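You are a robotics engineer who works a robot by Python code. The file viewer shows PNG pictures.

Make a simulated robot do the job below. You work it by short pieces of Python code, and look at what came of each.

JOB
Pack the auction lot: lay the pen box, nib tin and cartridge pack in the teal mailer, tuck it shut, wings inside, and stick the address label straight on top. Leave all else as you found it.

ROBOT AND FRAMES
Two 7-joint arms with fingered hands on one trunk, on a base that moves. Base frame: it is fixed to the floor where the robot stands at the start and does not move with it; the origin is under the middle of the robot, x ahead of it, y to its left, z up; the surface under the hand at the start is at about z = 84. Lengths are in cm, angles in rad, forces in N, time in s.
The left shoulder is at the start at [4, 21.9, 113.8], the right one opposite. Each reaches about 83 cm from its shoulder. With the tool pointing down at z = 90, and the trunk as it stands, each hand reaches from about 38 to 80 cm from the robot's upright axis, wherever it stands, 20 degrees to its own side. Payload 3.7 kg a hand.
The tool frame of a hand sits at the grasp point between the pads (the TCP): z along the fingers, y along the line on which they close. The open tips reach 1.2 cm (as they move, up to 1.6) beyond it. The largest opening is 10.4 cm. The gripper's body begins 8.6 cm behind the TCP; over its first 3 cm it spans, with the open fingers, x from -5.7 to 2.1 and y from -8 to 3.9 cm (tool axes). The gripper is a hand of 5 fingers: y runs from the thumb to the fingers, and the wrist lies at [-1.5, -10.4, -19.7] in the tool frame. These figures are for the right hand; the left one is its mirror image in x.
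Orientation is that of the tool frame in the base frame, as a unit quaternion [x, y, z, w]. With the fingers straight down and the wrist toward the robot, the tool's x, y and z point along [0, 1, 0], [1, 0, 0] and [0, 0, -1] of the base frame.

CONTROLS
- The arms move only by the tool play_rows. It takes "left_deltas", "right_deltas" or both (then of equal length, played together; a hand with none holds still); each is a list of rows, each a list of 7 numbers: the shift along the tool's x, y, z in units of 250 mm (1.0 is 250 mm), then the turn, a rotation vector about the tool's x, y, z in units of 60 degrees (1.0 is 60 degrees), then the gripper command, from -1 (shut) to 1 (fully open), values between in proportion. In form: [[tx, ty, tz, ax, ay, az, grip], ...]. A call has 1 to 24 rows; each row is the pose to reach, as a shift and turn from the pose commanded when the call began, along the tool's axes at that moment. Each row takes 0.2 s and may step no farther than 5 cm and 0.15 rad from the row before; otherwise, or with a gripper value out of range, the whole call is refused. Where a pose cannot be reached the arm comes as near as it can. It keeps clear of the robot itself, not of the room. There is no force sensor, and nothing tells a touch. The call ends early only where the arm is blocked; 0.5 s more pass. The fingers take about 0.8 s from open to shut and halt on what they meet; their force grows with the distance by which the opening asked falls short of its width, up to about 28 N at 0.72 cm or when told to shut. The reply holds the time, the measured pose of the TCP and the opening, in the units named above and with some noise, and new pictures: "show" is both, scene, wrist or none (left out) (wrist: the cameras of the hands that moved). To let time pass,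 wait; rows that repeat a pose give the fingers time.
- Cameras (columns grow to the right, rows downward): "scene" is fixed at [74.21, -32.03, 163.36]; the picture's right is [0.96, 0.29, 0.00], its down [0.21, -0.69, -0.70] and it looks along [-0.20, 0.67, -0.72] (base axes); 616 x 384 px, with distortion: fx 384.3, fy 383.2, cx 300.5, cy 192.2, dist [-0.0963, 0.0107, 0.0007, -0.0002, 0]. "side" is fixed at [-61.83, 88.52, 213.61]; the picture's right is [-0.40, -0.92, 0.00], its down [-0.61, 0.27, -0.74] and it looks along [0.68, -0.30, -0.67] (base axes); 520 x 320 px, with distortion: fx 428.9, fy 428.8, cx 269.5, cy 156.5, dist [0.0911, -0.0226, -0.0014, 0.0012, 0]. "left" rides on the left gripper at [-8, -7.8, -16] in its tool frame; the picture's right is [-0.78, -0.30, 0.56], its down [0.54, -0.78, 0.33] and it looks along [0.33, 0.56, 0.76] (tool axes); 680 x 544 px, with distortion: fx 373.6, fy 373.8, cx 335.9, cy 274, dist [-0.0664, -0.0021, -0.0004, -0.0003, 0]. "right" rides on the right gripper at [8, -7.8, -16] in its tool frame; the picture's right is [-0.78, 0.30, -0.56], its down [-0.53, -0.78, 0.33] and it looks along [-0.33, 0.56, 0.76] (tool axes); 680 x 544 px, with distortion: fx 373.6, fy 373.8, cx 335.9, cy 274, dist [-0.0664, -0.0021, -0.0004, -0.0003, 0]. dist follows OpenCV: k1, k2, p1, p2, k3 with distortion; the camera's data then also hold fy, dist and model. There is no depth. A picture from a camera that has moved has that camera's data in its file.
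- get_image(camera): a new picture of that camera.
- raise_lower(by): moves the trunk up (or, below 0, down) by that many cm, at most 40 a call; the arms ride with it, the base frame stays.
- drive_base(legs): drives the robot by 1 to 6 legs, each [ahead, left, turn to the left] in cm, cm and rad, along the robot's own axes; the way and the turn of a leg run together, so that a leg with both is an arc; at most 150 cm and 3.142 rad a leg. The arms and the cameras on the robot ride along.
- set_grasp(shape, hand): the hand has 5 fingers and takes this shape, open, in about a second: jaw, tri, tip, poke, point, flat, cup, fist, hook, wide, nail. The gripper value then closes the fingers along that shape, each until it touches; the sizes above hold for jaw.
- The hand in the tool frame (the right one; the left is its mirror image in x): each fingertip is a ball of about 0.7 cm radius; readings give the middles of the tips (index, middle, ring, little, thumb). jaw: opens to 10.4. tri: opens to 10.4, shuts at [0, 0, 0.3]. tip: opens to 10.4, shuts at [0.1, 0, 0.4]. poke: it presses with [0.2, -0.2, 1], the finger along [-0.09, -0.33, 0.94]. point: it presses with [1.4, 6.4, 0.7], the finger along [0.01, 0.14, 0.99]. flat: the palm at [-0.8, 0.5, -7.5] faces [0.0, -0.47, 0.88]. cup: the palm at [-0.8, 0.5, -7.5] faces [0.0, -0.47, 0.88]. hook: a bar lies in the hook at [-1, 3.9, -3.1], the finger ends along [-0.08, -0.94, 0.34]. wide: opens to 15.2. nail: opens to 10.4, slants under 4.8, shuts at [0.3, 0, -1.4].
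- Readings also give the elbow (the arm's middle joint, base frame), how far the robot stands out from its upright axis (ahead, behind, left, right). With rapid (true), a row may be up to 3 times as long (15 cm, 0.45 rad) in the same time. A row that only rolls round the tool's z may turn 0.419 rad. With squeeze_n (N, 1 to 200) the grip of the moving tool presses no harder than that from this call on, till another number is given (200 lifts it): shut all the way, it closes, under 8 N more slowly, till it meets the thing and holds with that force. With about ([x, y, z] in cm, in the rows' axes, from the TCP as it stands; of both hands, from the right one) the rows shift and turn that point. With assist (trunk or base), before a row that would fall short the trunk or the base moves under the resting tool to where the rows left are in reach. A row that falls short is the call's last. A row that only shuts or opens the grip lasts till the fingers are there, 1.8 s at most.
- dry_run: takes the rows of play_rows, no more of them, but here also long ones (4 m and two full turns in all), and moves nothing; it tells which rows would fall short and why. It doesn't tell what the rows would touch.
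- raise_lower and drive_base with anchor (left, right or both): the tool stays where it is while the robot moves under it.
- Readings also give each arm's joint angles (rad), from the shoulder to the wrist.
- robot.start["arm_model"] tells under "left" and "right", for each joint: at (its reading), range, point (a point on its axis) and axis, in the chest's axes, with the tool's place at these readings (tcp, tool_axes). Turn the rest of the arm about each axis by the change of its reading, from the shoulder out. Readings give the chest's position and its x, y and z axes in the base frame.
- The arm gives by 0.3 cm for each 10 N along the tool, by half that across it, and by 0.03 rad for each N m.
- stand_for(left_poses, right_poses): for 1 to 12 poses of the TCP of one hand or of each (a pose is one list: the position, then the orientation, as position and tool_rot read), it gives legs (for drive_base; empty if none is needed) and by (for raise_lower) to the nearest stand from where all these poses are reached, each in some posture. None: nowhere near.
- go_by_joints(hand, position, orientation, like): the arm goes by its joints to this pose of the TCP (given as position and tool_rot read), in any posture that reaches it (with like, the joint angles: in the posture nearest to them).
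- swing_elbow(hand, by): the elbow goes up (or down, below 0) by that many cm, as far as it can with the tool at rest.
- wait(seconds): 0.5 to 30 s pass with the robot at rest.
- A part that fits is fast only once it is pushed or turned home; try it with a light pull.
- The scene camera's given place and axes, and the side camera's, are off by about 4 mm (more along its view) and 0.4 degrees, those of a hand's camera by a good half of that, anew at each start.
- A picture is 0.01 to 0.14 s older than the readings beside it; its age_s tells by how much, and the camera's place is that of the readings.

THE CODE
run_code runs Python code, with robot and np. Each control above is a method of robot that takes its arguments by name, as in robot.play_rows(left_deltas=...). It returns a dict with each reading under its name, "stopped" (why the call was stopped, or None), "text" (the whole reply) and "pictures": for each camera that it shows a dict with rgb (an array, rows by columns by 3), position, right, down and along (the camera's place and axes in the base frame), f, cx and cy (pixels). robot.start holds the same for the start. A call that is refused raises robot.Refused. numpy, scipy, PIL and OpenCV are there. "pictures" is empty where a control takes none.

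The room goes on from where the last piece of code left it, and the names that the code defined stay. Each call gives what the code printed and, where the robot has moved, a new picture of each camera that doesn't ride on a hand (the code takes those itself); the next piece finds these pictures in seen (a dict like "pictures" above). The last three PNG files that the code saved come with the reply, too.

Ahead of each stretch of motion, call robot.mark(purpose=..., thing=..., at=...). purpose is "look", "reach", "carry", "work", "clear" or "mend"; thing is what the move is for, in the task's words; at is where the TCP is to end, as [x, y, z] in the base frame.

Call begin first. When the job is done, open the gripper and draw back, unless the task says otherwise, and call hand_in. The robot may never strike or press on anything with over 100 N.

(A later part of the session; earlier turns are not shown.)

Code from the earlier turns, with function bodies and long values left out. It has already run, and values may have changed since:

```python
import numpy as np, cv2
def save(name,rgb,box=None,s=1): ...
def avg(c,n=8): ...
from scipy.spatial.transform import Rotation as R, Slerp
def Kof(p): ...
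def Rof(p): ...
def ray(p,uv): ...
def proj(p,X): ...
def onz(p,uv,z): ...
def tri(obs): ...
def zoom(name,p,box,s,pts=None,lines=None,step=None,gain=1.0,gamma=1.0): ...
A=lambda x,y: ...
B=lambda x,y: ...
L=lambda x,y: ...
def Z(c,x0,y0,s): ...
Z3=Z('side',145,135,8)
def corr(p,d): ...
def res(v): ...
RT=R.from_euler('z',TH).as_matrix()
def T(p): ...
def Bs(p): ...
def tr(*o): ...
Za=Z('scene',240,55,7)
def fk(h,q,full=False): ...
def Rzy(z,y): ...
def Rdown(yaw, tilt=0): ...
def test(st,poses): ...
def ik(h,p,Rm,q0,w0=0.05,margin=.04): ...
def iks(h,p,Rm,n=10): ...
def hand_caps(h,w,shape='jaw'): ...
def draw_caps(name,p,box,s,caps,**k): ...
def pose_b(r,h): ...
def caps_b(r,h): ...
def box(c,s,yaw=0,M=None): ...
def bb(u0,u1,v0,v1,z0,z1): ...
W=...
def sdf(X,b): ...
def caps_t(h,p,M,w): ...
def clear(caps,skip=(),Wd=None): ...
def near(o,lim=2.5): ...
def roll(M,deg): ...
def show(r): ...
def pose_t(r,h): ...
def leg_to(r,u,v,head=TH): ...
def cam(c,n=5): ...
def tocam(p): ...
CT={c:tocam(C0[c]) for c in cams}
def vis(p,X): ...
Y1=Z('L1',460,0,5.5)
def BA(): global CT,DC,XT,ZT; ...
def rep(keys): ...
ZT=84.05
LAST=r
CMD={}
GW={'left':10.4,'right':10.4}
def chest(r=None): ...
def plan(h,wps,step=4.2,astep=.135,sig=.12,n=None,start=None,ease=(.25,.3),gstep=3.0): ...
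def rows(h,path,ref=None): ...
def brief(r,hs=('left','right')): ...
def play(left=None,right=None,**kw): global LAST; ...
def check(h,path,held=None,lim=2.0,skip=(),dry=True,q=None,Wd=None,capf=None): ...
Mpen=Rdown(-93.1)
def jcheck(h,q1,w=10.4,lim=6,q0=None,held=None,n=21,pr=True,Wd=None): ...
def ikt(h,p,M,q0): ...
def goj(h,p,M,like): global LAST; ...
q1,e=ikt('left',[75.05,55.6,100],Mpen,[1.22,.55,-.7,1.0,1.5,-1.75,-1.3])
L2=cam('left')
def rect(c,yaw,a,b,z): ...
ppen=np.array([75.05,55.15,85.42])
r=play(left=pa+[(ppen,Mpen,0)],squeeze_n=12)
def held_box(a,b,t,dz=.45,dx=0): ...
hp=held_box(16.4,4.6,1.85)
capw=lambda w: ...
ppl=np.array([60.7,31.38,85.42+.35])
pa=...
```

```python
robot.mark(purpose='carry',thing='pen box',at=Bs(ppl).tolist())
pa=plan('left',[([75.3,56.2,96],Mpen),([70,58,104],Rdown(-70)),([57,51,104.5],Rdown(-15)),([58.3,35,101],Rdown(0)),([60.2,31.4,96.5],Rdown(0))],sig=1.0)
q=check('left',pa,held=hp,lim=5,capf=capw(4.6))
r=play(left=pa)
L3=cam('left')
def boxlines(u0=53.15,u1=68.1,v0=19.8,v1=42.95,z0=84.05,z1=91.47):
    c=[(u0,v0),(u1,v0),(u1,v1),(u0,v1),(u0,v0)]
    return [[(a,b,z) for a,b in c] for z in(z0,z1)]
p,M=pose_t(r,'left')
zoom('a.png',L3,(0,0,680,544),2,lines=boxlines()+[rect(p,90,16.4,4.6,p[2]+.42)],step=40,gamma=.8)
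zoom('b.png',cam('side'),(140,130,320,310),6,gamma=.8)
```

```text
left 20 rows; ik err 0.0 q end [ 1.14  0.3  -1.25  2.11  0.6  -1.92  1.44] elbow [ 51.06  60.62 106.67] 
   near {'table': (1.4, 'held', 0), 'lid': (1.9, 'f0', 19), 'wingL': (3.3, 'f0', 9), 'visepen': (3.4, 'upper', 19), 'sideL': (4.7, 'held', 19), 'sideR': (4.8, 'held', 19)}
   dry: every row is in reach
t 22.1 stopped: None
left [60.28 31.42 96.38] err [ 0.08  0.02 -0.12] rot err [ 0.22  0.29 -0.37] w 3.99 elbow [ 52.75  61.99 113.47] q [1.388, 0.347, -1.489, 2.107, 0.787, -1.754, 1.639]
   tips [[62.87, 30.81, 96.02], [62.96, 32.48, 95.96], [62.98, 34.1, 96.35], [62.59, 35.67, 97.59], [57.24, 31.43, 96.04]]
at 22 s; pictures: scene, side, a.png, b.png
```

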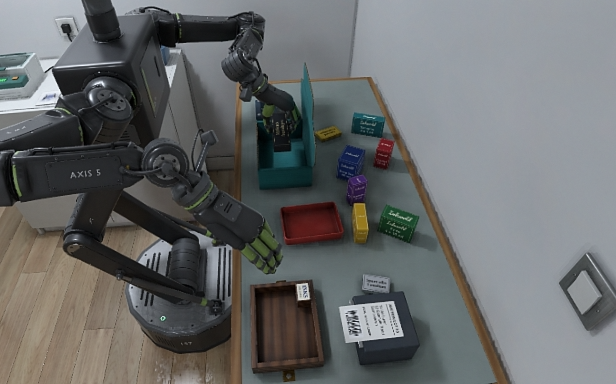

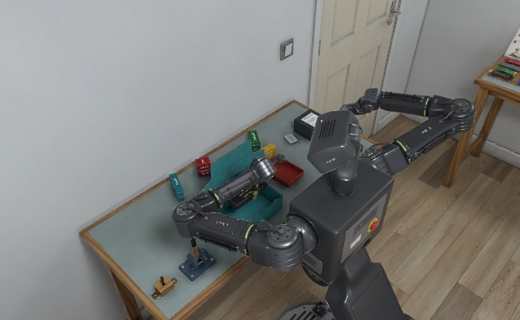

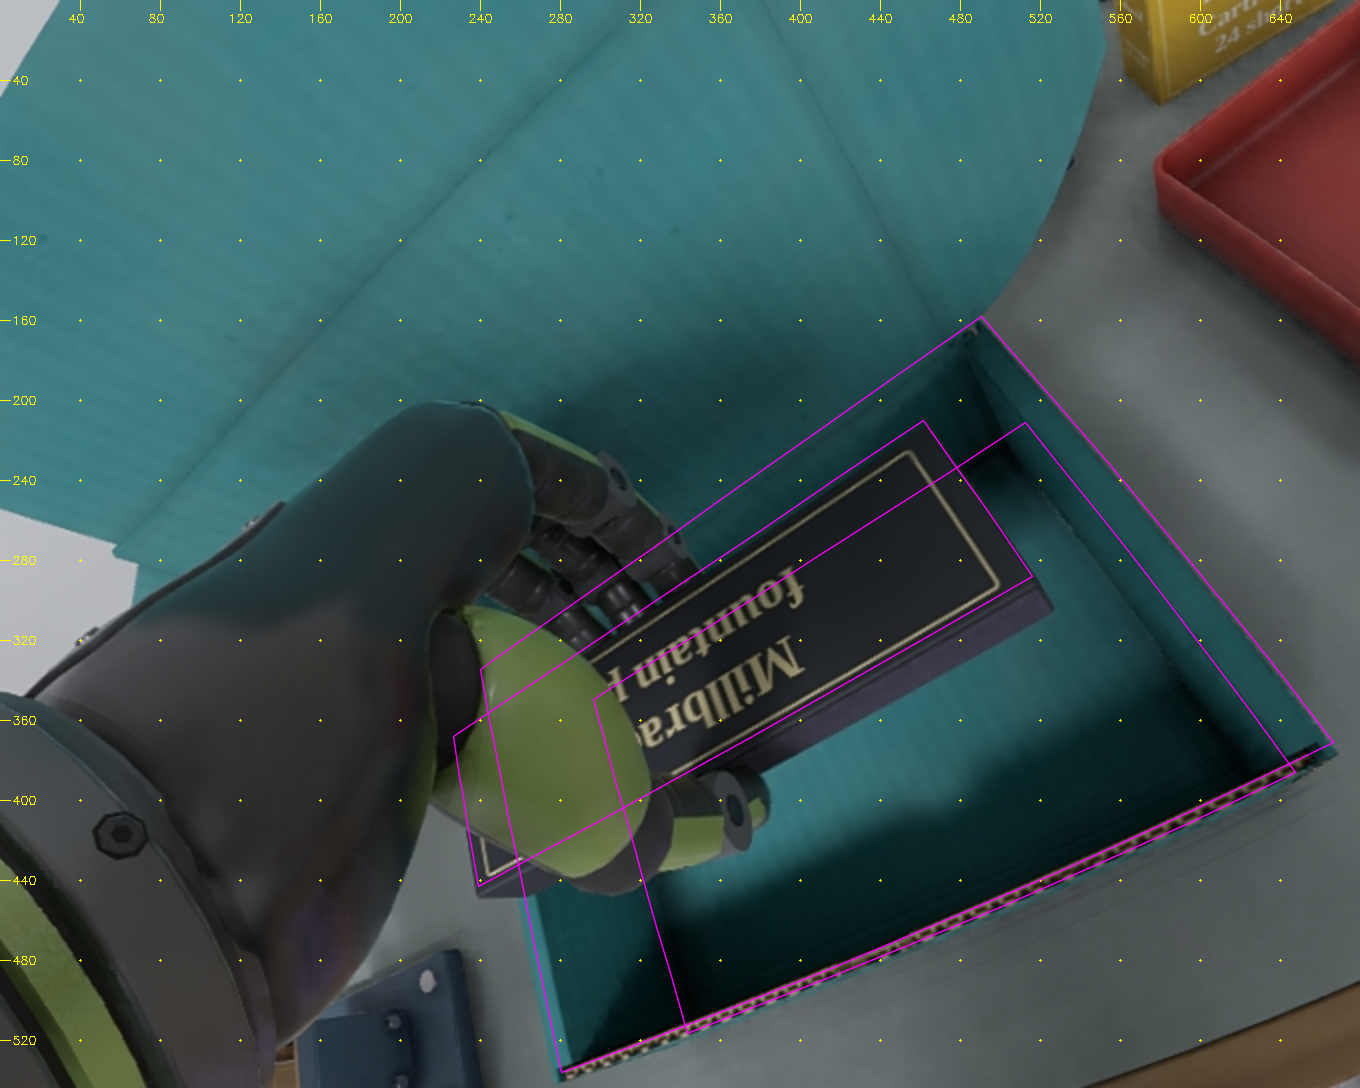

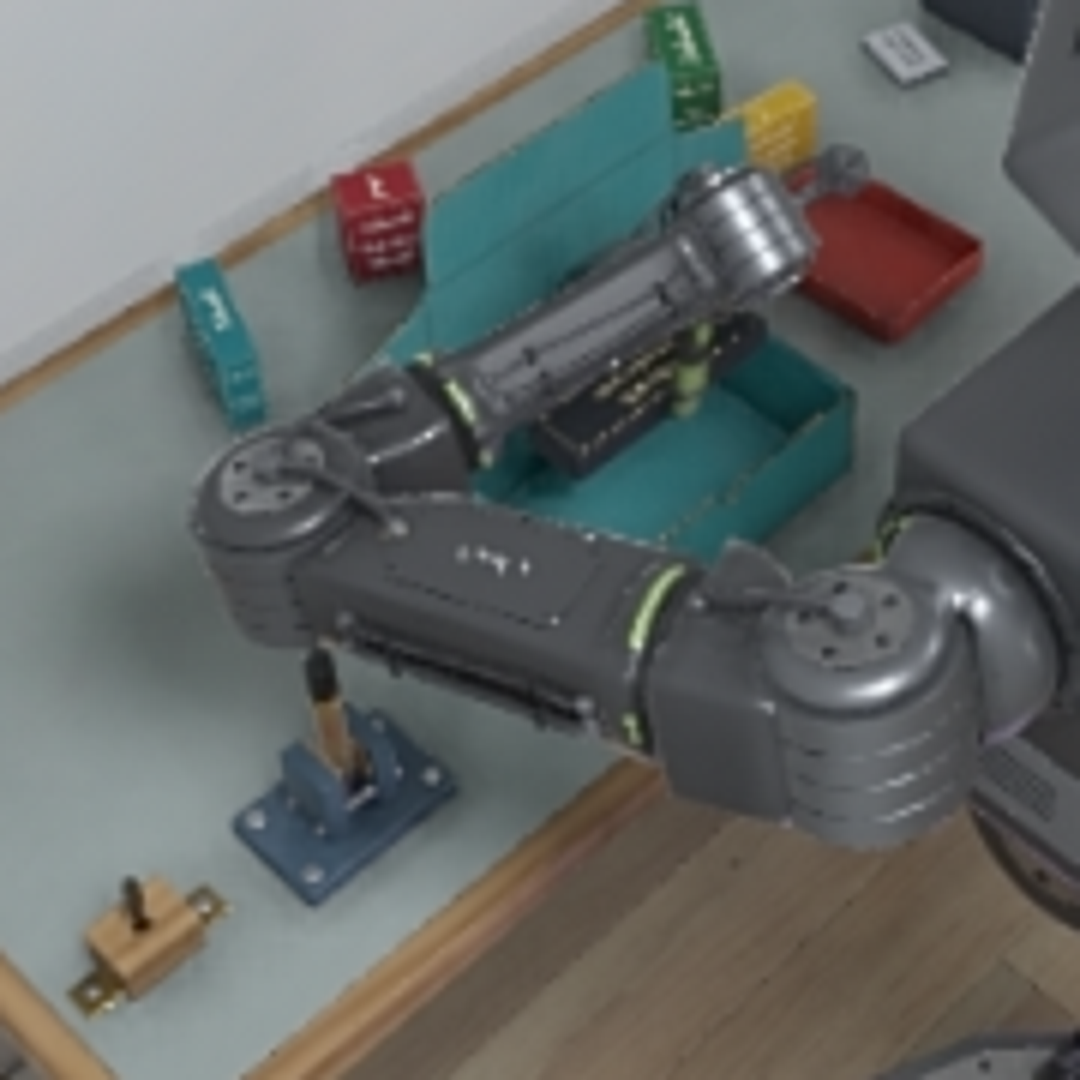

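```python
ppl=np.array([60.75,31.38,85.85])
pa=plan('left',[(ppl+[-.1,0,2.5],Rdown(0)),(ppl,Rdown(0),None,.5)],step=3.5,sig=0)
check('left',pa,held=hp,lim=5,capf=capw(4.6),dry=False)
r=play(left=pa)
robot.mark(purpose='clear',thing='pen box',at=Bs([59,47,106]).tolist())
r=play(left=[(ppl,Rdown(0),6.0)])
L4=cam('left')
zoom('a.png',L4,(0,0,680,544),2,lines=boxlines()+[rect(ppl,90,16.4,4.6,86.2)],step=40,gamma=.8)
```

```text
left 6 rows; ik err 0.0 q end [ 1.21  0.36 -1.67  2.    0.53 -1.57  1.68] elbow [ 51.12  62.09 108.24] 
   near {'table': (0.4, 'held', 5), 'lid': (1.4, 'f3', 4), 'back': (1.7, 'f0', 5), 'front': (2.1, 'th', 3), 'sideR': (2.5, 'held', 2), 'sideL': (2.5, 'held', 1), 'visepen': (4.9, 'upper', 5)}
t 23.6 stopped: None
left [60.84 31.43 85.85] err [0.09 0.05 0.  ] rot err [ 0.22 -0.13  0.05] w 3.9 elbow [ 51.22  62.61 108.1 ] q [1.229, 0.347, -1.679, 1.997, 0.539, -1.583, 1.695]
   tips [[63.55, 30.9, 85.4], [63.4, 32.54, 85.49], [63.48, 34.15, 85.8], [63.1, 35.69, 87.07], [57.8, 31.41, 85.48]]
t 24.7 stopped: None
left [60.81 31.41 85.85] err [0.06 0.03 0.  ] rot err [ 0.16 -0.03  0.05] w 6.25 elbow [ 51.22  62.61 108.1 ] q [1.229, 0.346, -1.679, 1.997, 0.539, -1.585, 1.695]
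   tips [[64.56, 30.84, 85.32], [64.53, 32.57, 85.45], [64.48, 34.16, 85.86], [64.84, 35.64, 87.06], [57.06, 31.48, 85.52]]
at 25 s; pictures: scene, side, a.png
```

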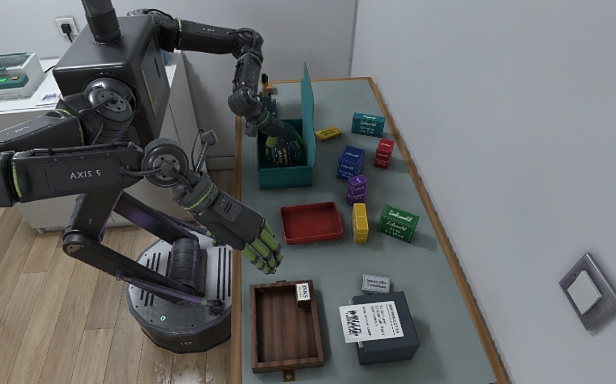

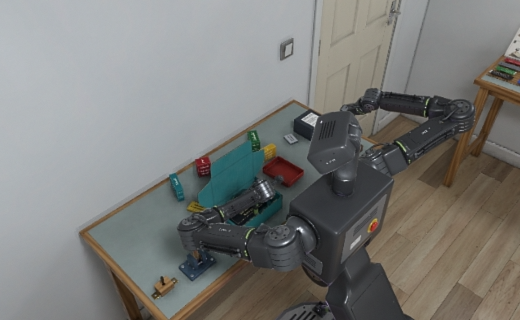

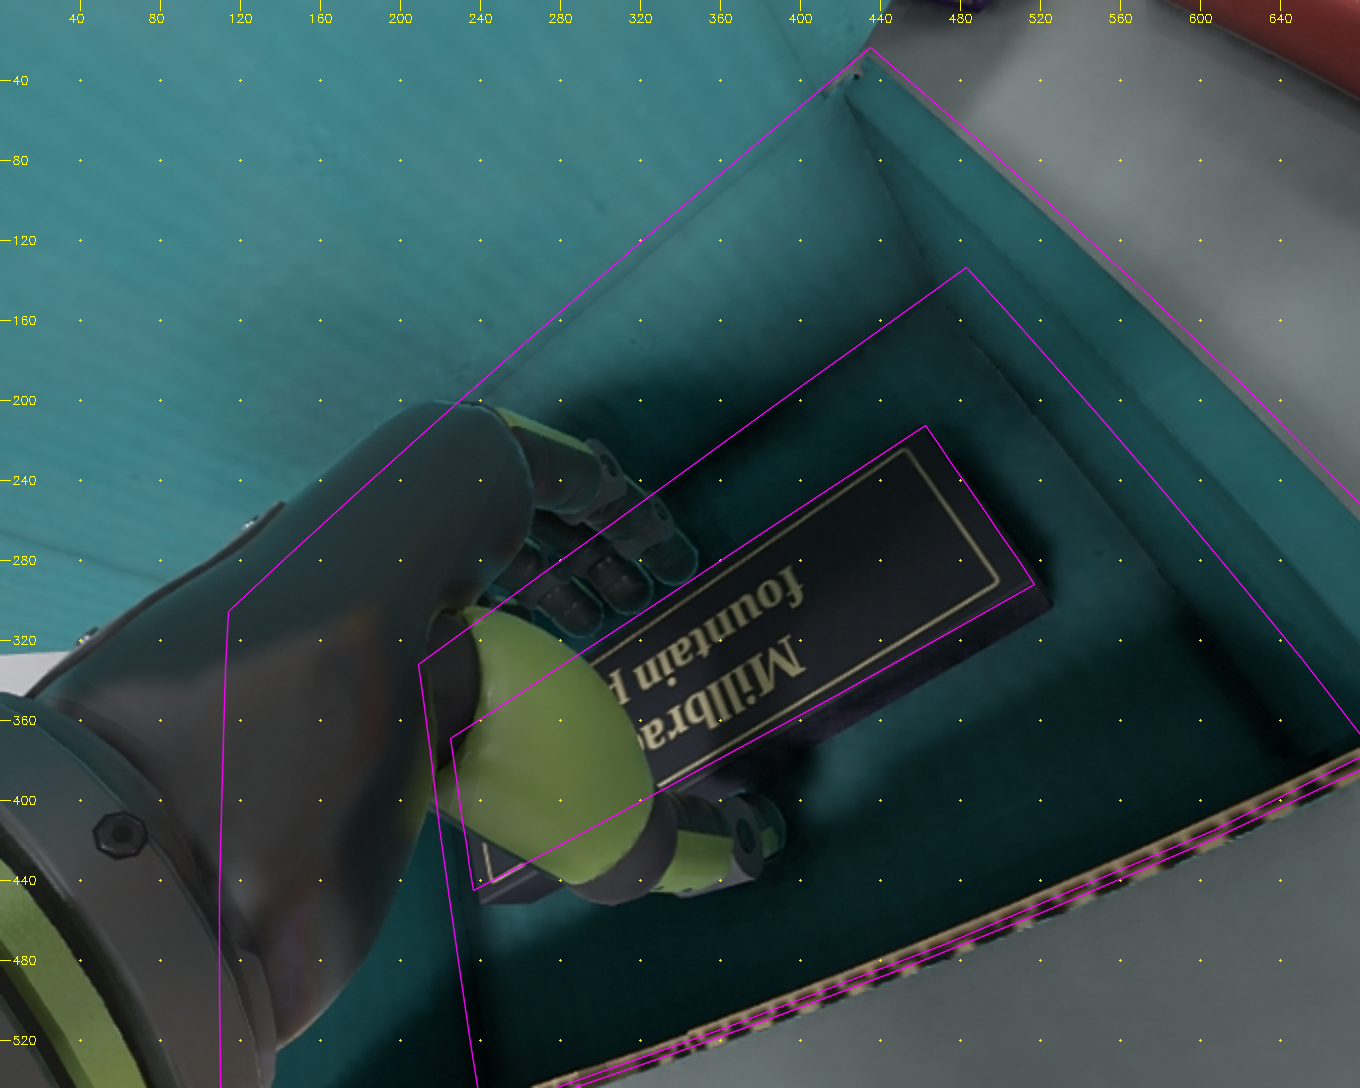

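```python
def tipcaps(h,p,M,w):
    C=[c for c in hand_caps(h,w) if c[0] not in('f1','f2','f3')];s=np.array([1 if h=='right' else -1,1,1])
    for i,x in enumerate([-1.0,-2.9,-4.7]):
        C+=[('c%d'%i,np.array([x,2,-9])*s,np.array([x,2.5,-4.5])*s,1.0),('c%d'%i,np.array([x,2.5,-4.5])*s,np.array([x,-1,-3])*s,.9)]
    return [(n,p+M@a,p+M@b,r) for n,a,b,r in C]
pc=np.array([76.6,43.4,84.85]);ax=np.array([np.cos(np.radians(23)),np.sin(np.radians(23)),0])
for yaw in(-67,-74):
  for ro in(-12,-16,-20):
    for off in(0,1.0):
        M=roll(Rdown(yaw,2),ro);p=pc+ax*off-M@[0,0,.35]
        q,e=ikt('left',p,M,[1.1,.2,-.3,.6,1,-1.5,-1.2])
        print(yaw,ro,off,round(e,2),round(q[3],2),near(clear(tipcaps('left',p,M,6),('table',)),2.5))
Mtin=Rdown(-16.1);ptin=np.array([78.9,-14.25,85.27])+Mtin@[.8,0,0]
print(ptin,near(clear(caps_t('right',ptin,Mtin,7.6))))
pr=plan('right',[([70,-12,101],Mtin,8),(ptin+[0,0,5],Mtin,7.8)])
check('right',pr+[(ptin,Mtin,7.8)],lim=4)
```

```text
-67 -12 0 0.0 0.88 {'wingL': (-0.5, 'cam'), 'teal': (1.1, 'c2')}
-67 -12 1.0 0.0 0.8 {'wingL': (0.3, 'cam'), 'teal': (0.4, 'c2')}
-67 -16 0 0.0 0.75 {'wingL': (0.6, 'cam'), 'teal': (0.7, 'c2')}
-67 -16 1.0 0.0 0.65 {'teal': (-0.0, 'c2'), 'wingL': (1.5, 'cam')}
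-67 -20 0 0.0 0.59 {'teal': (0.1, 'palm'), 'wingL': (1.8, 'cam')}
-67 -20 1.0 0.0 0.43 {'teal': (-0.4, 'c2')}
-74 -12 0 0.0 0.74 {'wingL': (0.6, 'cam'), 'teal': (0.9, 'c2')}
-74 -12 1.0 0.0 0.63 {'teal': (0.1, 'c2'), 'wingL': (1.5, 'cam')}
-74 -16 0 0.0 0.57 {'teal': (0.4, 'c2'), 'wingL': (1.7, 'cam')}
-74 -16 1.0 0.0 0.4 {'teal': (-0.3, 'c2')}
-74 -20 0 0.0 0.23 {'teal': (-0.1, 'palm')}
-74 -20 1.0 0.56 0.13 {'teal': (-0.7, 'c2')}
[ 79.12 -13.48  85.27] {'table': (-0.1, 'f0'), 'disp': (-0.0, 'f3')}
right 11 rows; ik err 0.0 q end [ 0.87  0.91 -0.84  1.23  0.82 -0.98  0.55] elbow [ 39.53 -15.21 106.31] 
   near {'table': (-0.1, 'f0', 10), 'disp': (-0.0, 'f3', 10)}
   dry: every row is in reach
at 25 s; pictures: scene, side
```

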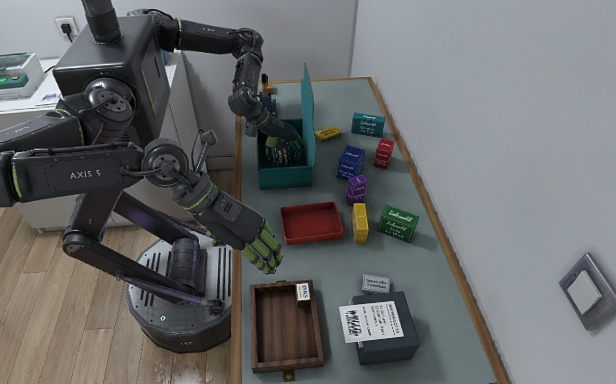

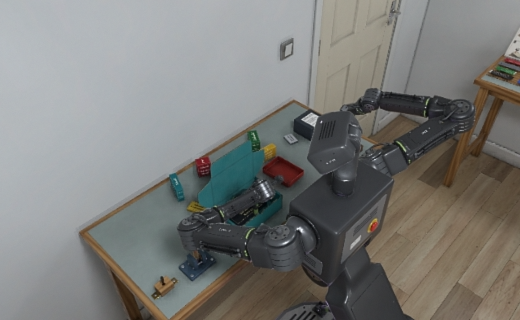

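```python
a=onz(CT['L1'],Y1(402,217)[1],ZT);b=onz(CT['L1'],Y1(521,166)[1],ZT);print(a,b,np.linalg.norm(a-b))
c_=onz(CT['scene'],Za(782,547)[1],ZT);d_=onz(CT['scene'],Za(993,577)[1],ZT);print(c_,d_)
print(tri([(CT['scene'],Za(800,403)[1]),(CT['side'],Z3(240,407)[1])]),tri([(CT['scene'],Za(1015,432)[1]),(CT['side'],Z3(193,317)[1])]))
Mpk=roll(Rdown(-71,2),-15)
pl=plan('left',[([60,32.5,97],Rdown(0),6.2),([57,47,104],Rdown(-10),7),([66,57,105],Rdown(-50),8),([75,53,101],Mpk,9)],sig=1.0)
check('left',pl,lim=5)
pr=plan('right',[([71,-12.5,100],Mtin,8),(ptin+[0,0,8],Mtin,7.8)],n=len(pl))
check('right',pr,lim=4)
```

```text
[85.35 46.48 84.05] [84.33 43.93 84.05] 2.741643520107888
[84.63 43.54 84.05] [94.28 40.4  84.05]
(array([85.91, 45.73, 91.52]), array([0.94, 0.94])) (array([94.94, 42.94, 90.6 ]), array([0.01, 0.01]))
left 17 rows; ik err 0.0 q end [ 1.41  0.64 -1.18  0.93  1.99 -1.52 -0.89] elbow [ 48.89  70.39 115.45] 
   near {'lid': (1.0, 'f3', 0), 'back': (1.3, 'f1', 0), 'front': (1.7, 'th', 0), 'wingL': (1.7, 'f0', 9), 'table': (1.9, 'f0', 0)}
   dry: every row is in reach
right 17 rows; ik err 0.0 q end [ 0.97  0.95 -0.79  1.32  0.86 -1.17  0.52] elbow [ 39.91 -16.09 108.81] 
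   near {'disp': (2.3, 'f2', 16)}
   dry: every row is in reach
at 25 s; pictures: scene, side
```

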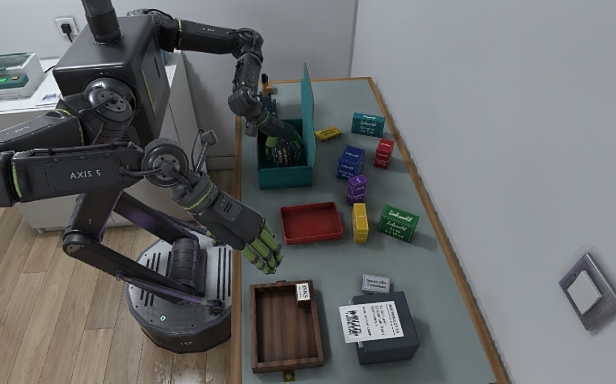

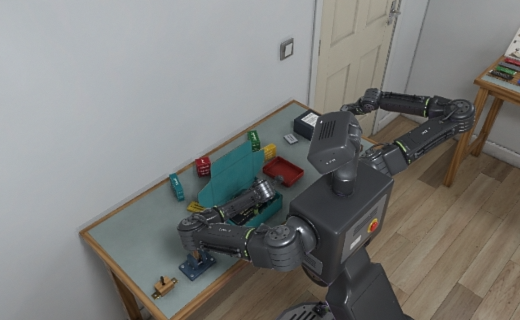

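```python
W['teal']=box([89.6,43.55,87.35],[10.1,2.8,6.6],-19)
robot.mark(purpose='reach',thing='nib tin',at=Bs(ptin).tolist())
r=play(left=pl,right=pr)
R2=cam('right');L5=cam('left')
zoom('a.png',R2,(0,0,680,544),2,lines=[rect([78.9,-14.25],-16.1,6.2,4.08,85.2),rect([76.9,-26.05],0,10.9,11.7,91.35)],step=40,gamma=.8)
zoom('b.png',L5,(0,0,680,544),2,lines=boxlines()+[rect([76.6,43.4],23,7.75,4.25,85.17),rect([89.6,43.55],-19,10.1,2.8,90.65)],step=40,gamma=.8)
zoom('c.png',cam('scene'),(240,55,400,200),7,gamma=.7,lines=boxlines())
```

```text
t 29.2 stopped: None
left [ 75.11  53.17 100.98] err [ 0.11  0.17 -0.02] rot err [0.19 0.13 0.01] w 9.2 elbow [ 48.85  71.25 115.36] q [1.412, 0.654, -1.192, 0.956, 1.993, -1.515, -0.867]
   tips [[76.11, 48.01, 100.81], [77.73, 48.56, 100.48], [79.32, 49.11, 100.33], [81.07, 49.79, 101.52], [73.38, 58.19, 100.5]]
right [ 79.1  -13.57  93.17] err [-0.02 -0.09 -0.1 ] rot err [0.11 0.31 0.05] w 7.76 elbow [ 39.76 -15.78 108.34] q [0.923, 0.946, -0.707, 1.326, 0.845, -1.189, 0.492]
   tips [[83.73, -14.29, 92.76], [83.22, -15.87, 92.75], [82.86, -17.49, 93.16], [82.46, -19.06, 94.55], [74.61, -12.29, 92.94]]
at 29 s; pictures: scene, side, a.png, b.png, c.png
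```

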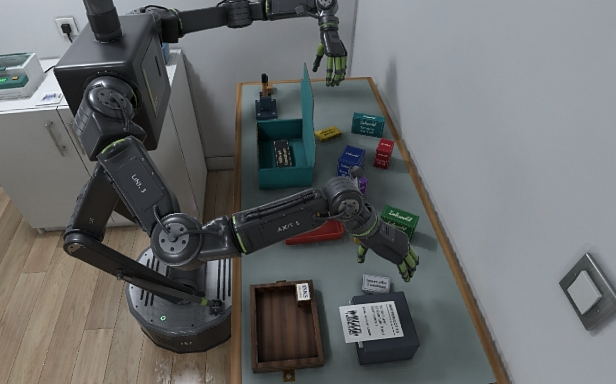

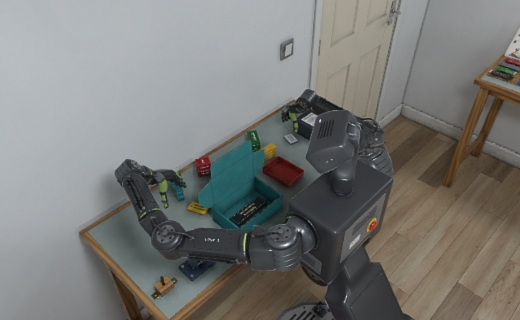

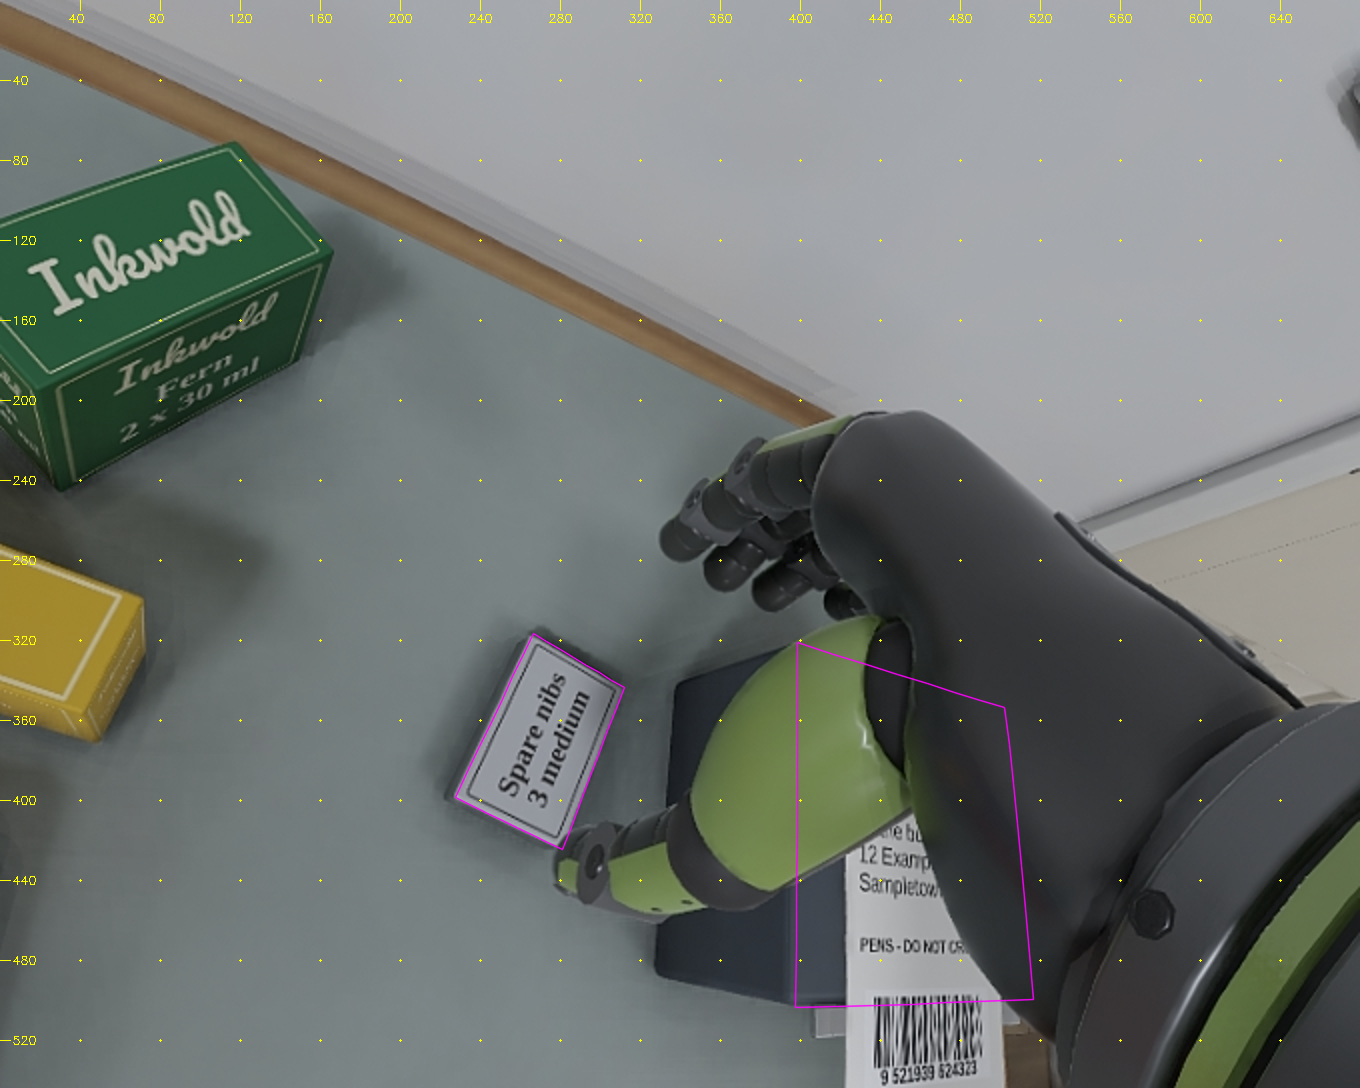

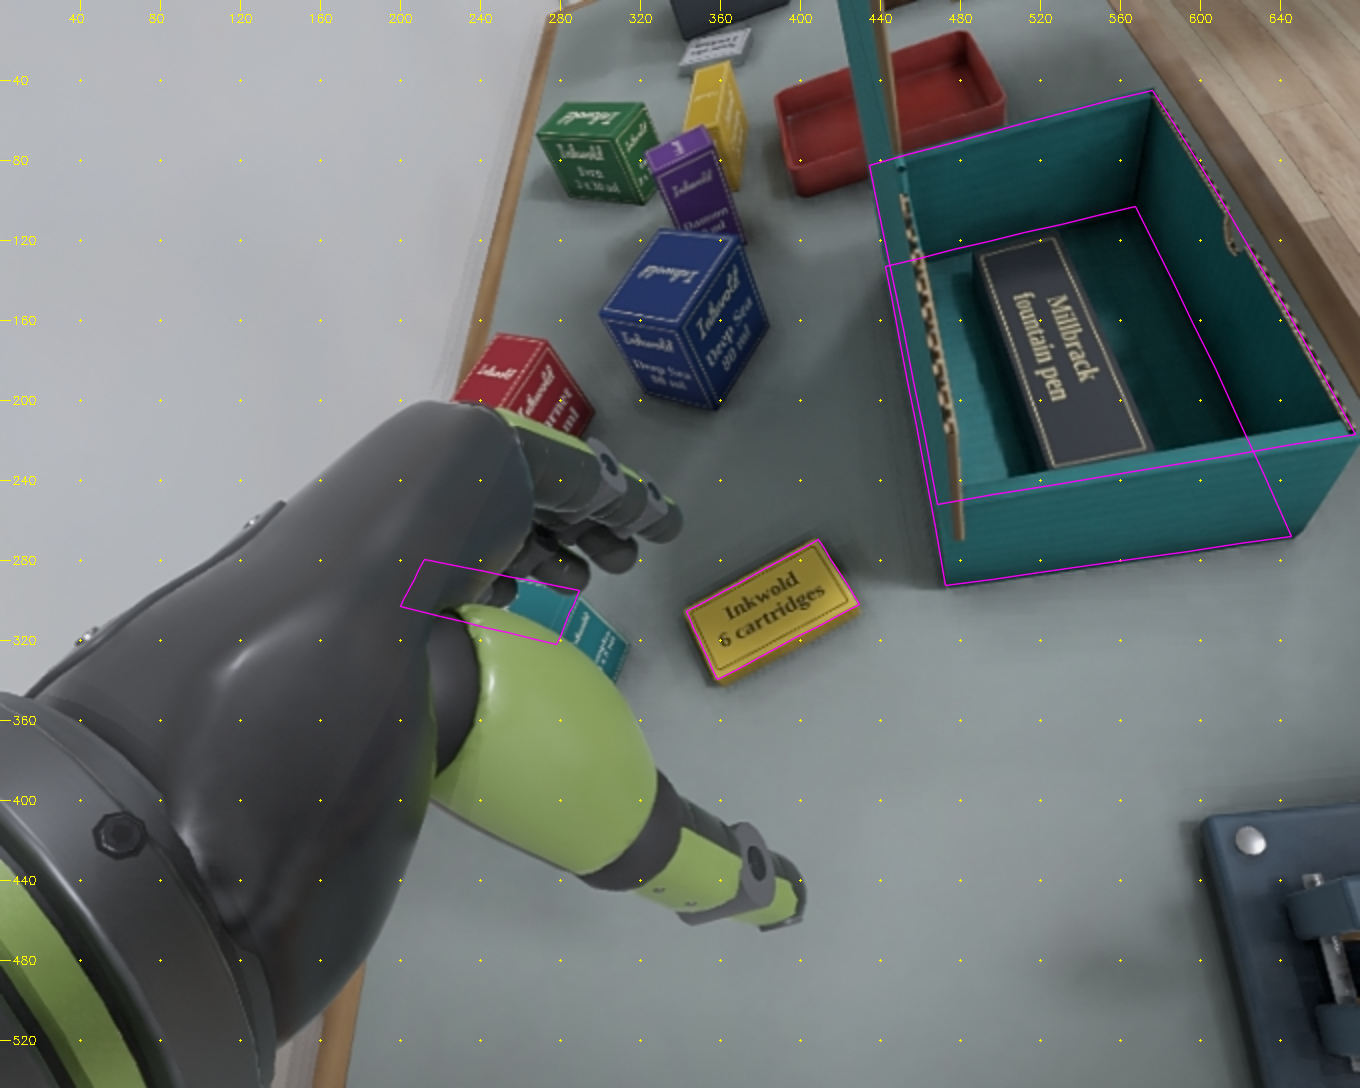

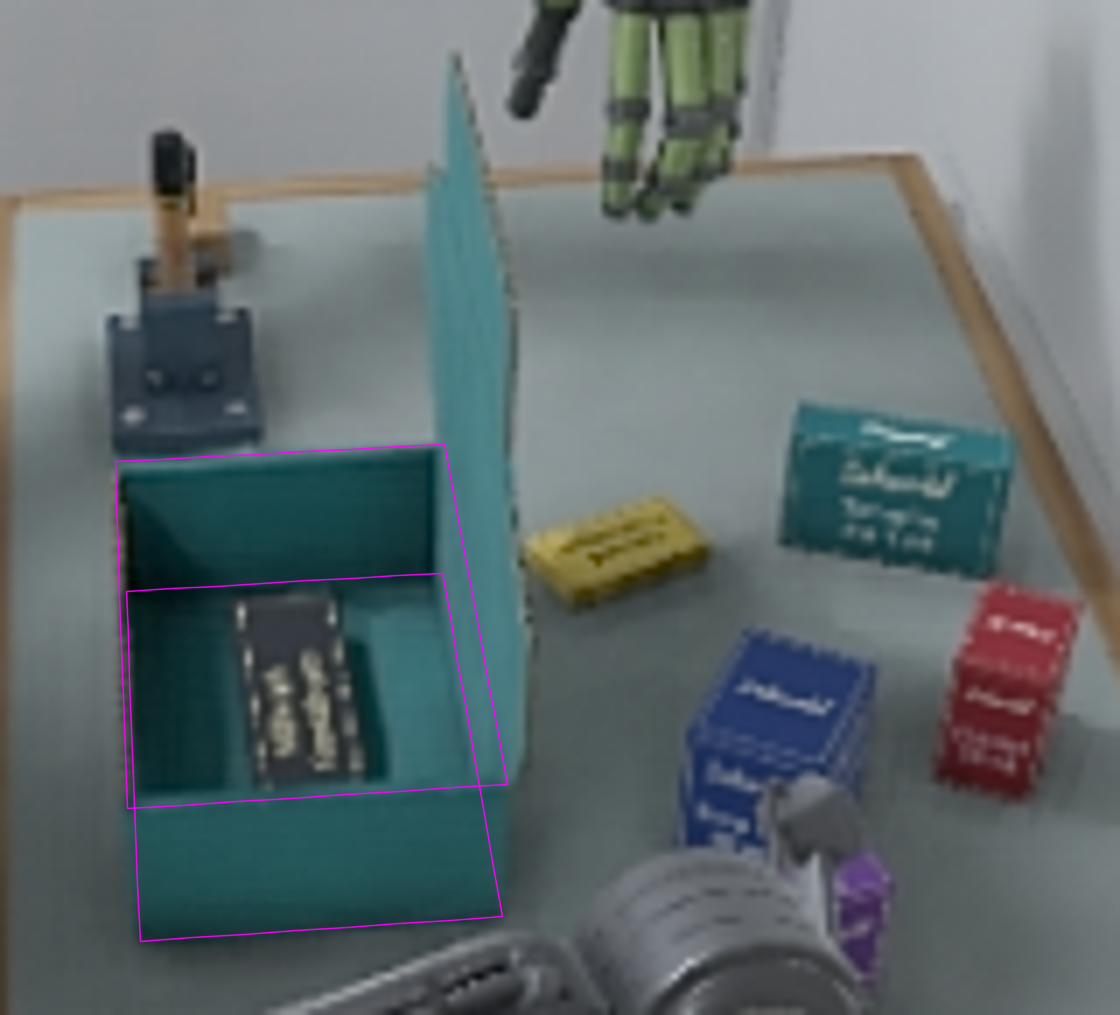

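```python
Mtin=Rdown(-16.1,1.2);ptin=np.array([78.9,-14.25,85.2])+Mtin@[.9,0,0]
pr=plan('right',[(ptin+[0,0,2],Mtin,7.5),(ptin,Mtin,7.5,.5)],step=3.2,sig=0)
r=play(right=pr+[(ptin,Mtin,0)],squeeze_n=9)
R3=cam('right')
zoom('a.png',R3,(160,160,520,520),3,lines=[rect([78.9,-14.25],-16.1,6.2,4.08,85.2)],step=40,gamma=.8)
W['penbox']=bb(58.45,63.05,23.2,39.6,84.35,86.22)
ht=[(np.array([-.9+dx,-2.5,.57]),np.array([-.9+dx,2.5,.57]),.57) for dx in(-1.47,0,1.47)]
ptl=np.array([60.7,26.7+.9,85.2+2.2+.03]);Mtl=Rdown(0,1.2)
pr=plan('right',[([79.1,-12.8,96],Mtin),([64,-1,99.5],Rdown(-8,3)),([58,15,99.5],Rdown(0,5)),([59.6,27.4,98],Rdown(0,3)),(ptl+[-.2,0,4],Mtl)],sig=1.0)
check('right',pr+[(ptl,Mtl,0)],held=ht,lim=3,capf=capw(6.2))
```

```text
t 31.8 stopped: None
right [ 79.09 -13.38  85.31] err [-0.06  0.01  0.11] rot err [0.06 0.13 0.05] w 5.82 elbow [ 38.62 -14.49 105.21] q [0.785, 0.899, -0.723, 1.257, 0.764, -0.995, 0.527]
   tips [[82.62, -13.8, 84.98], [82.18, -15.46, 85.02], [81.76, -17.03, 85.36], [81.99, -18.69, 86.53], [75.32, -12.3, 84.94]]
right 19 rows; ik err 0.0 q end [ 0.88  0.44 -1.29  2.11  0.33 -1.74  1.36] elbow [ 46.42  -2.32 100.44] 
   near {'penbox': (0.0, 'held', 18), 'disp': (0.4, 'f3', 0), 'lid': (1.0, 'f0', 18), 'table': (1.2, 'th', 0), 'back': (1.4, 'f0', 18), 'front': (1.6, 'th', 18), 'sideR': (1.7, 'f3', 18), 'wingR': (2.0, 'f3', 18)}
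   dry: every row is in reach
at 32 s; pictures: scene, side, a.png
```

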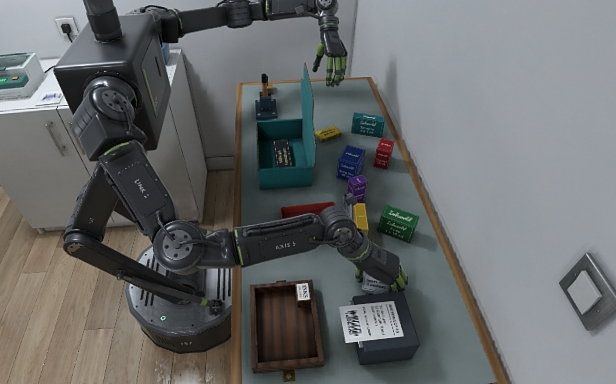

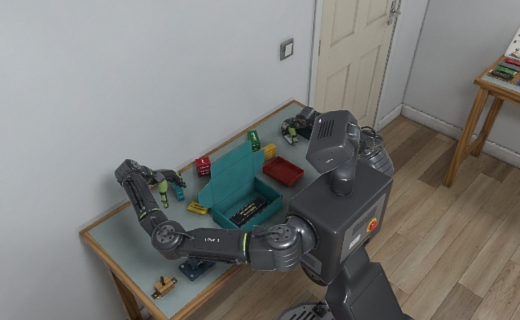

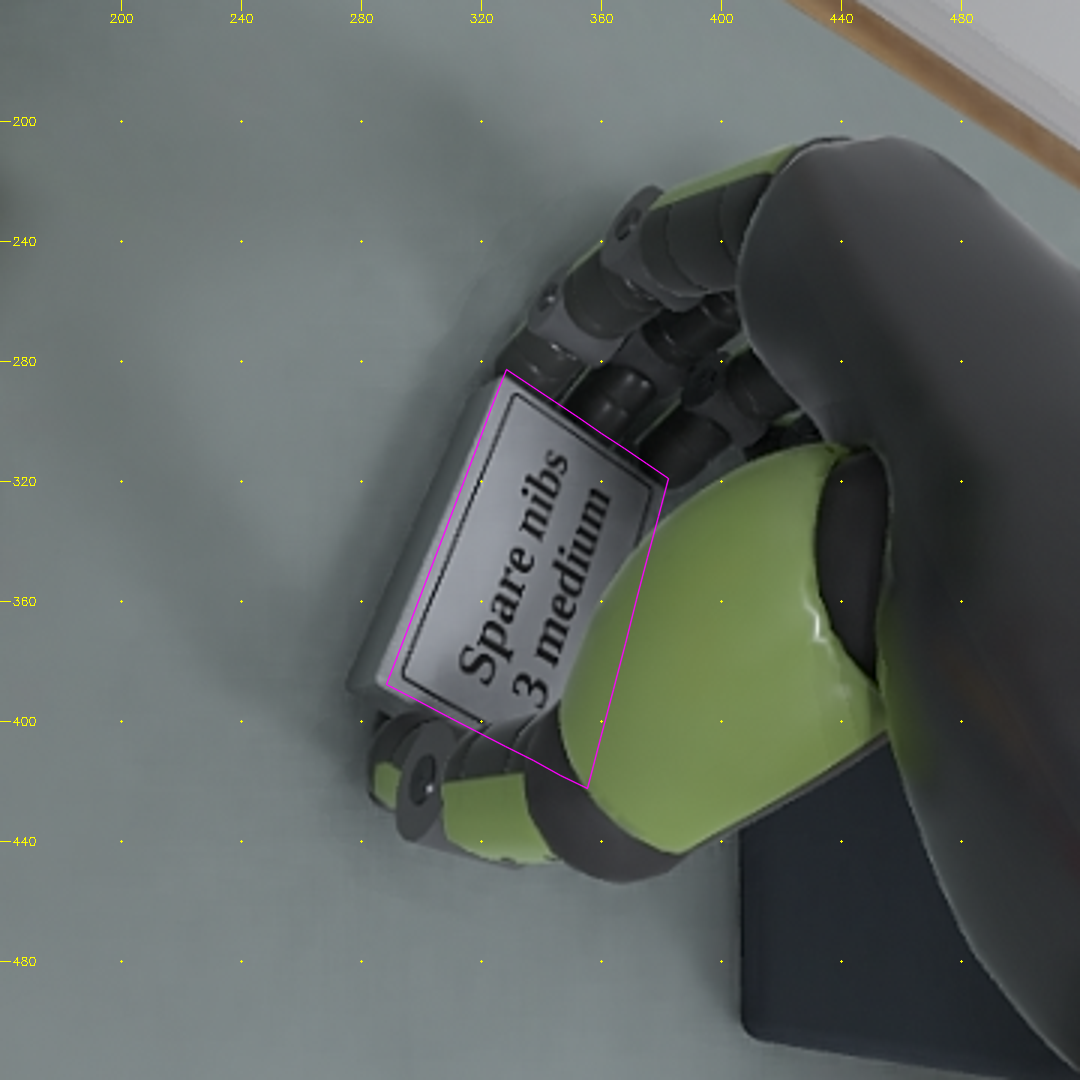

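```python
ptl=np.array([60.75,27.6,87.5])
robot.mark(purpose='carry',thing='nib tin',at=Bs(ptl).tolist())
pr=plan('right',[([79.1,-12.8,96],Mtin),([64,-1,99.5],Rdown(-8,3)),([58,15,99.5],Rdown(0,5)),([59.6,27.4,98],Rdown(0,3)),(ptl+[-.1,0,2],Mtl)],sig=1.0)
r=play(right=pr)
R4=cam('right');p,M=pose_t(r,'right')
zoom('a.png',R4,(0,0,680,544),2,lines=boxlines()+[rect(p+[0,-.9,0],0,6.2,4.08,p[2]-.11),rect([60.75,31.4],90,16.4,4.6,86.2)],step=40,gamma=.7)
```

```text
t 36.7 stopped: None
right [60.78 27.47 89.42] err [ 0.13 -0.13 -0.08] rot err [-0.19  0.25 -0.27] w 5.7 elbow [ 48.52  -2.95 104.34] q [1.045, 0.466, -1.391, 2.138, 0.461, -1.735, 1.475]
   tips [[64.29, 28.02, 89.09], [64.32, 26.3, 89.13], [64.34, 24.69, 89.48], [65.01, 23.16, 90.65], [57.04, 27.49, 89.1]]
at 37 s; pictures: scene, side, a.png
```

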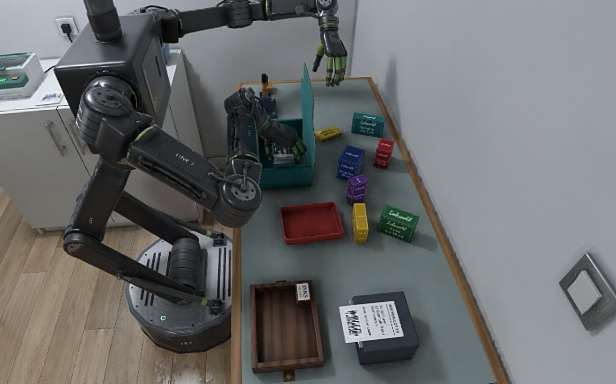

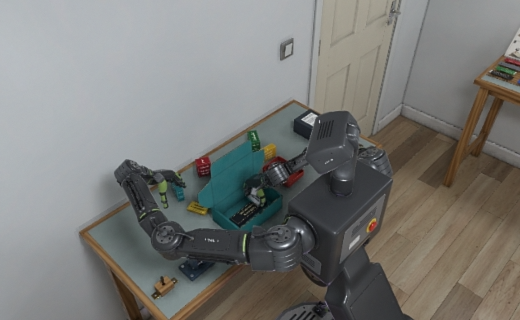

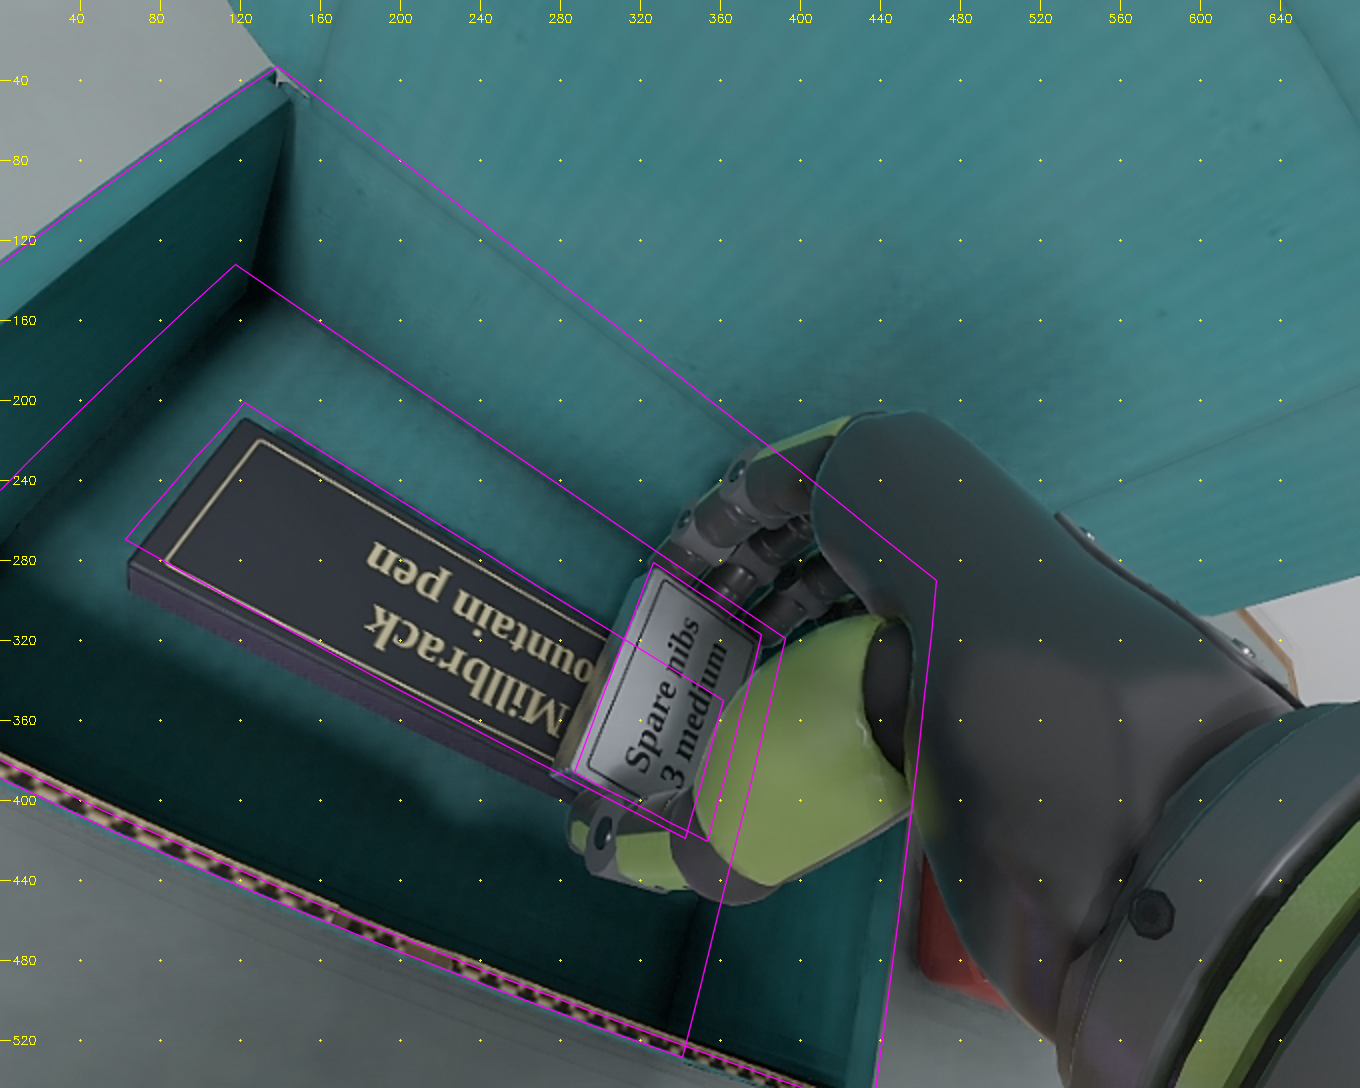

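```python
ptl=np.array([60.7,27.65,87.5])
pr=plan('right',[(ptl,Mtl)],step=1.5)
r=play(right=pr)
robot.mark(purpose='clear',thing='nib tin',at=Bs([60,8,103]).tolist())
r=play(right=[(ptl,Mtl,7.2)])
pr=plan('right',[([59.9,27.2,97],Rdown(0,3),7.2),([57.5,19,102],Rdown(0,12),7.2),([58,8,103],Rdown(5,20),7.2)],sig=.8)
check('right',pr,lim=3)
r=play(right=pr)
robot.mark(purpose='reach',thing='cartridge pack',at=Bs([76.6,43.4,85.2]).tolist())
r=robot.set_grasp(shape='tip',hand='left');LAST=r;GW['left']=10.4;brief(r,['left']);print(r['left_fingertips'])
L6=cam('left');R5=cam('right')
zoom('a.png',L6,(0,0,680,544),2,step=40,gamma=.7)
zoom('b.png',R5,(0,0,680,544),2,step=40,gamma=.8,lines=boxlines())
draw_caps('c.png',cam('scene'),(280,0,390,110),9,tipcaps('left',*pose_t(r,'left'),10.4),gamma=.7)
```

```text
t 37.9 stopped: None
right [60.88 27.7  87.58] err [0.18 0.05 0.08] rot err [-0.29  0.18 -0.11] w 5.64 elbow [ 48.19  -2.98 104.07] q [1.031, 0.466, -1.433, 2.11, 0.426, -1.691, 1.492]
   tips [[64.38, 28.26, 87.25], [64.42, 26.54, 87.3], [64.44, 24.93, 87.65], [65.12, 23.4, 88.82], [57.14, 27.71, 87.25]]
t 39.0 stopped: None
right [60.84 27.7  87.4 ] err [ 0.14  0.05 -0.1 ] rot err [-0.22  0.09 -0.27] w 7.21 elbow [ 48.27  -3.06 104.05] q [1.03, 0.466, -1.435, 2.11, 0.426, -1.691, 1.492]
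   tips [[65.19, 28.2, 87.09], [65.12, 26.58, 87.07], [65.3, 24.88, 87.48], [65.2, 23.41, 88.85], [56.47, 27.67, 87.03]]
right 10 rows; ik err 3.87 q end [ 0.42  0.35  0.14  2.47  0.55 -1.97  0.21] elbow [37.11 -1.8  92.32] 
   near {'lid': (0.7, 'f0', 0), 'back': (1.5, 'f0', 0), 'front': (1.6, 'th', 0), 'sideR': (1.7, 'f3', 0), 'wingR': (1.8, 'f3', 0), 'penbox': (2.0, 'f0', 0)}
   dry: right hand would fall short: row 6, 7, 8, 9, 10 (row 6: joint 4 at its end (1 is at the shoulder); short by 1.2 cm and 0.017 rad; the last pose is in reach with the trunk moved by -15.0 cm; with assist the robot looks for a place from which the rows are in reach)
t 40.8 stopped: None
right [ 58.16  19.65 100.81] err [ 0.16 11.65 -2.19] rot err [-0.47  9.39 -4.5 ] w 7.19 elbow [ 46.45 -10.1  111.39] q [1.241, 0.733, -1.258, 2.517, 0.632, -1.855, 1.492]
   tips [[62.49, 20.22, 101.22], [62.45, 18.6, 101.19], [62.58, 16.89, 101.61], [62.28, 15.41, 102.95], [53.91, 19.56, 99.72]]
t 41.7 stopped: None
left [ 75.11  53.26 101.01] err [0.11 0.26 0.01] rot err [0.19 0.02 0.02] w 9.65 elbow [ 48.85  71.15 115.36] q [1.414, 0.653, -1.192, 0.955, 1.993, -1.515, -0.867]
   tips [[76.8, 47.74, 100.94], [76.85, 54.49, 105.13], [78.37, 55.24, 105.44], [79.42, 56.02, 105.45], [73.12, 58.82, 100.58]]
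[[-0.13, 5.76, 0.3], [0.91, -0.47, -4.52], [2.45, -0.67, -5.26], [3.65, -1.06, -5.61], [-0.01, -5.92, 0.25]]
at 42 s; pictures: scene, side, a.png, b.png, c.png
```

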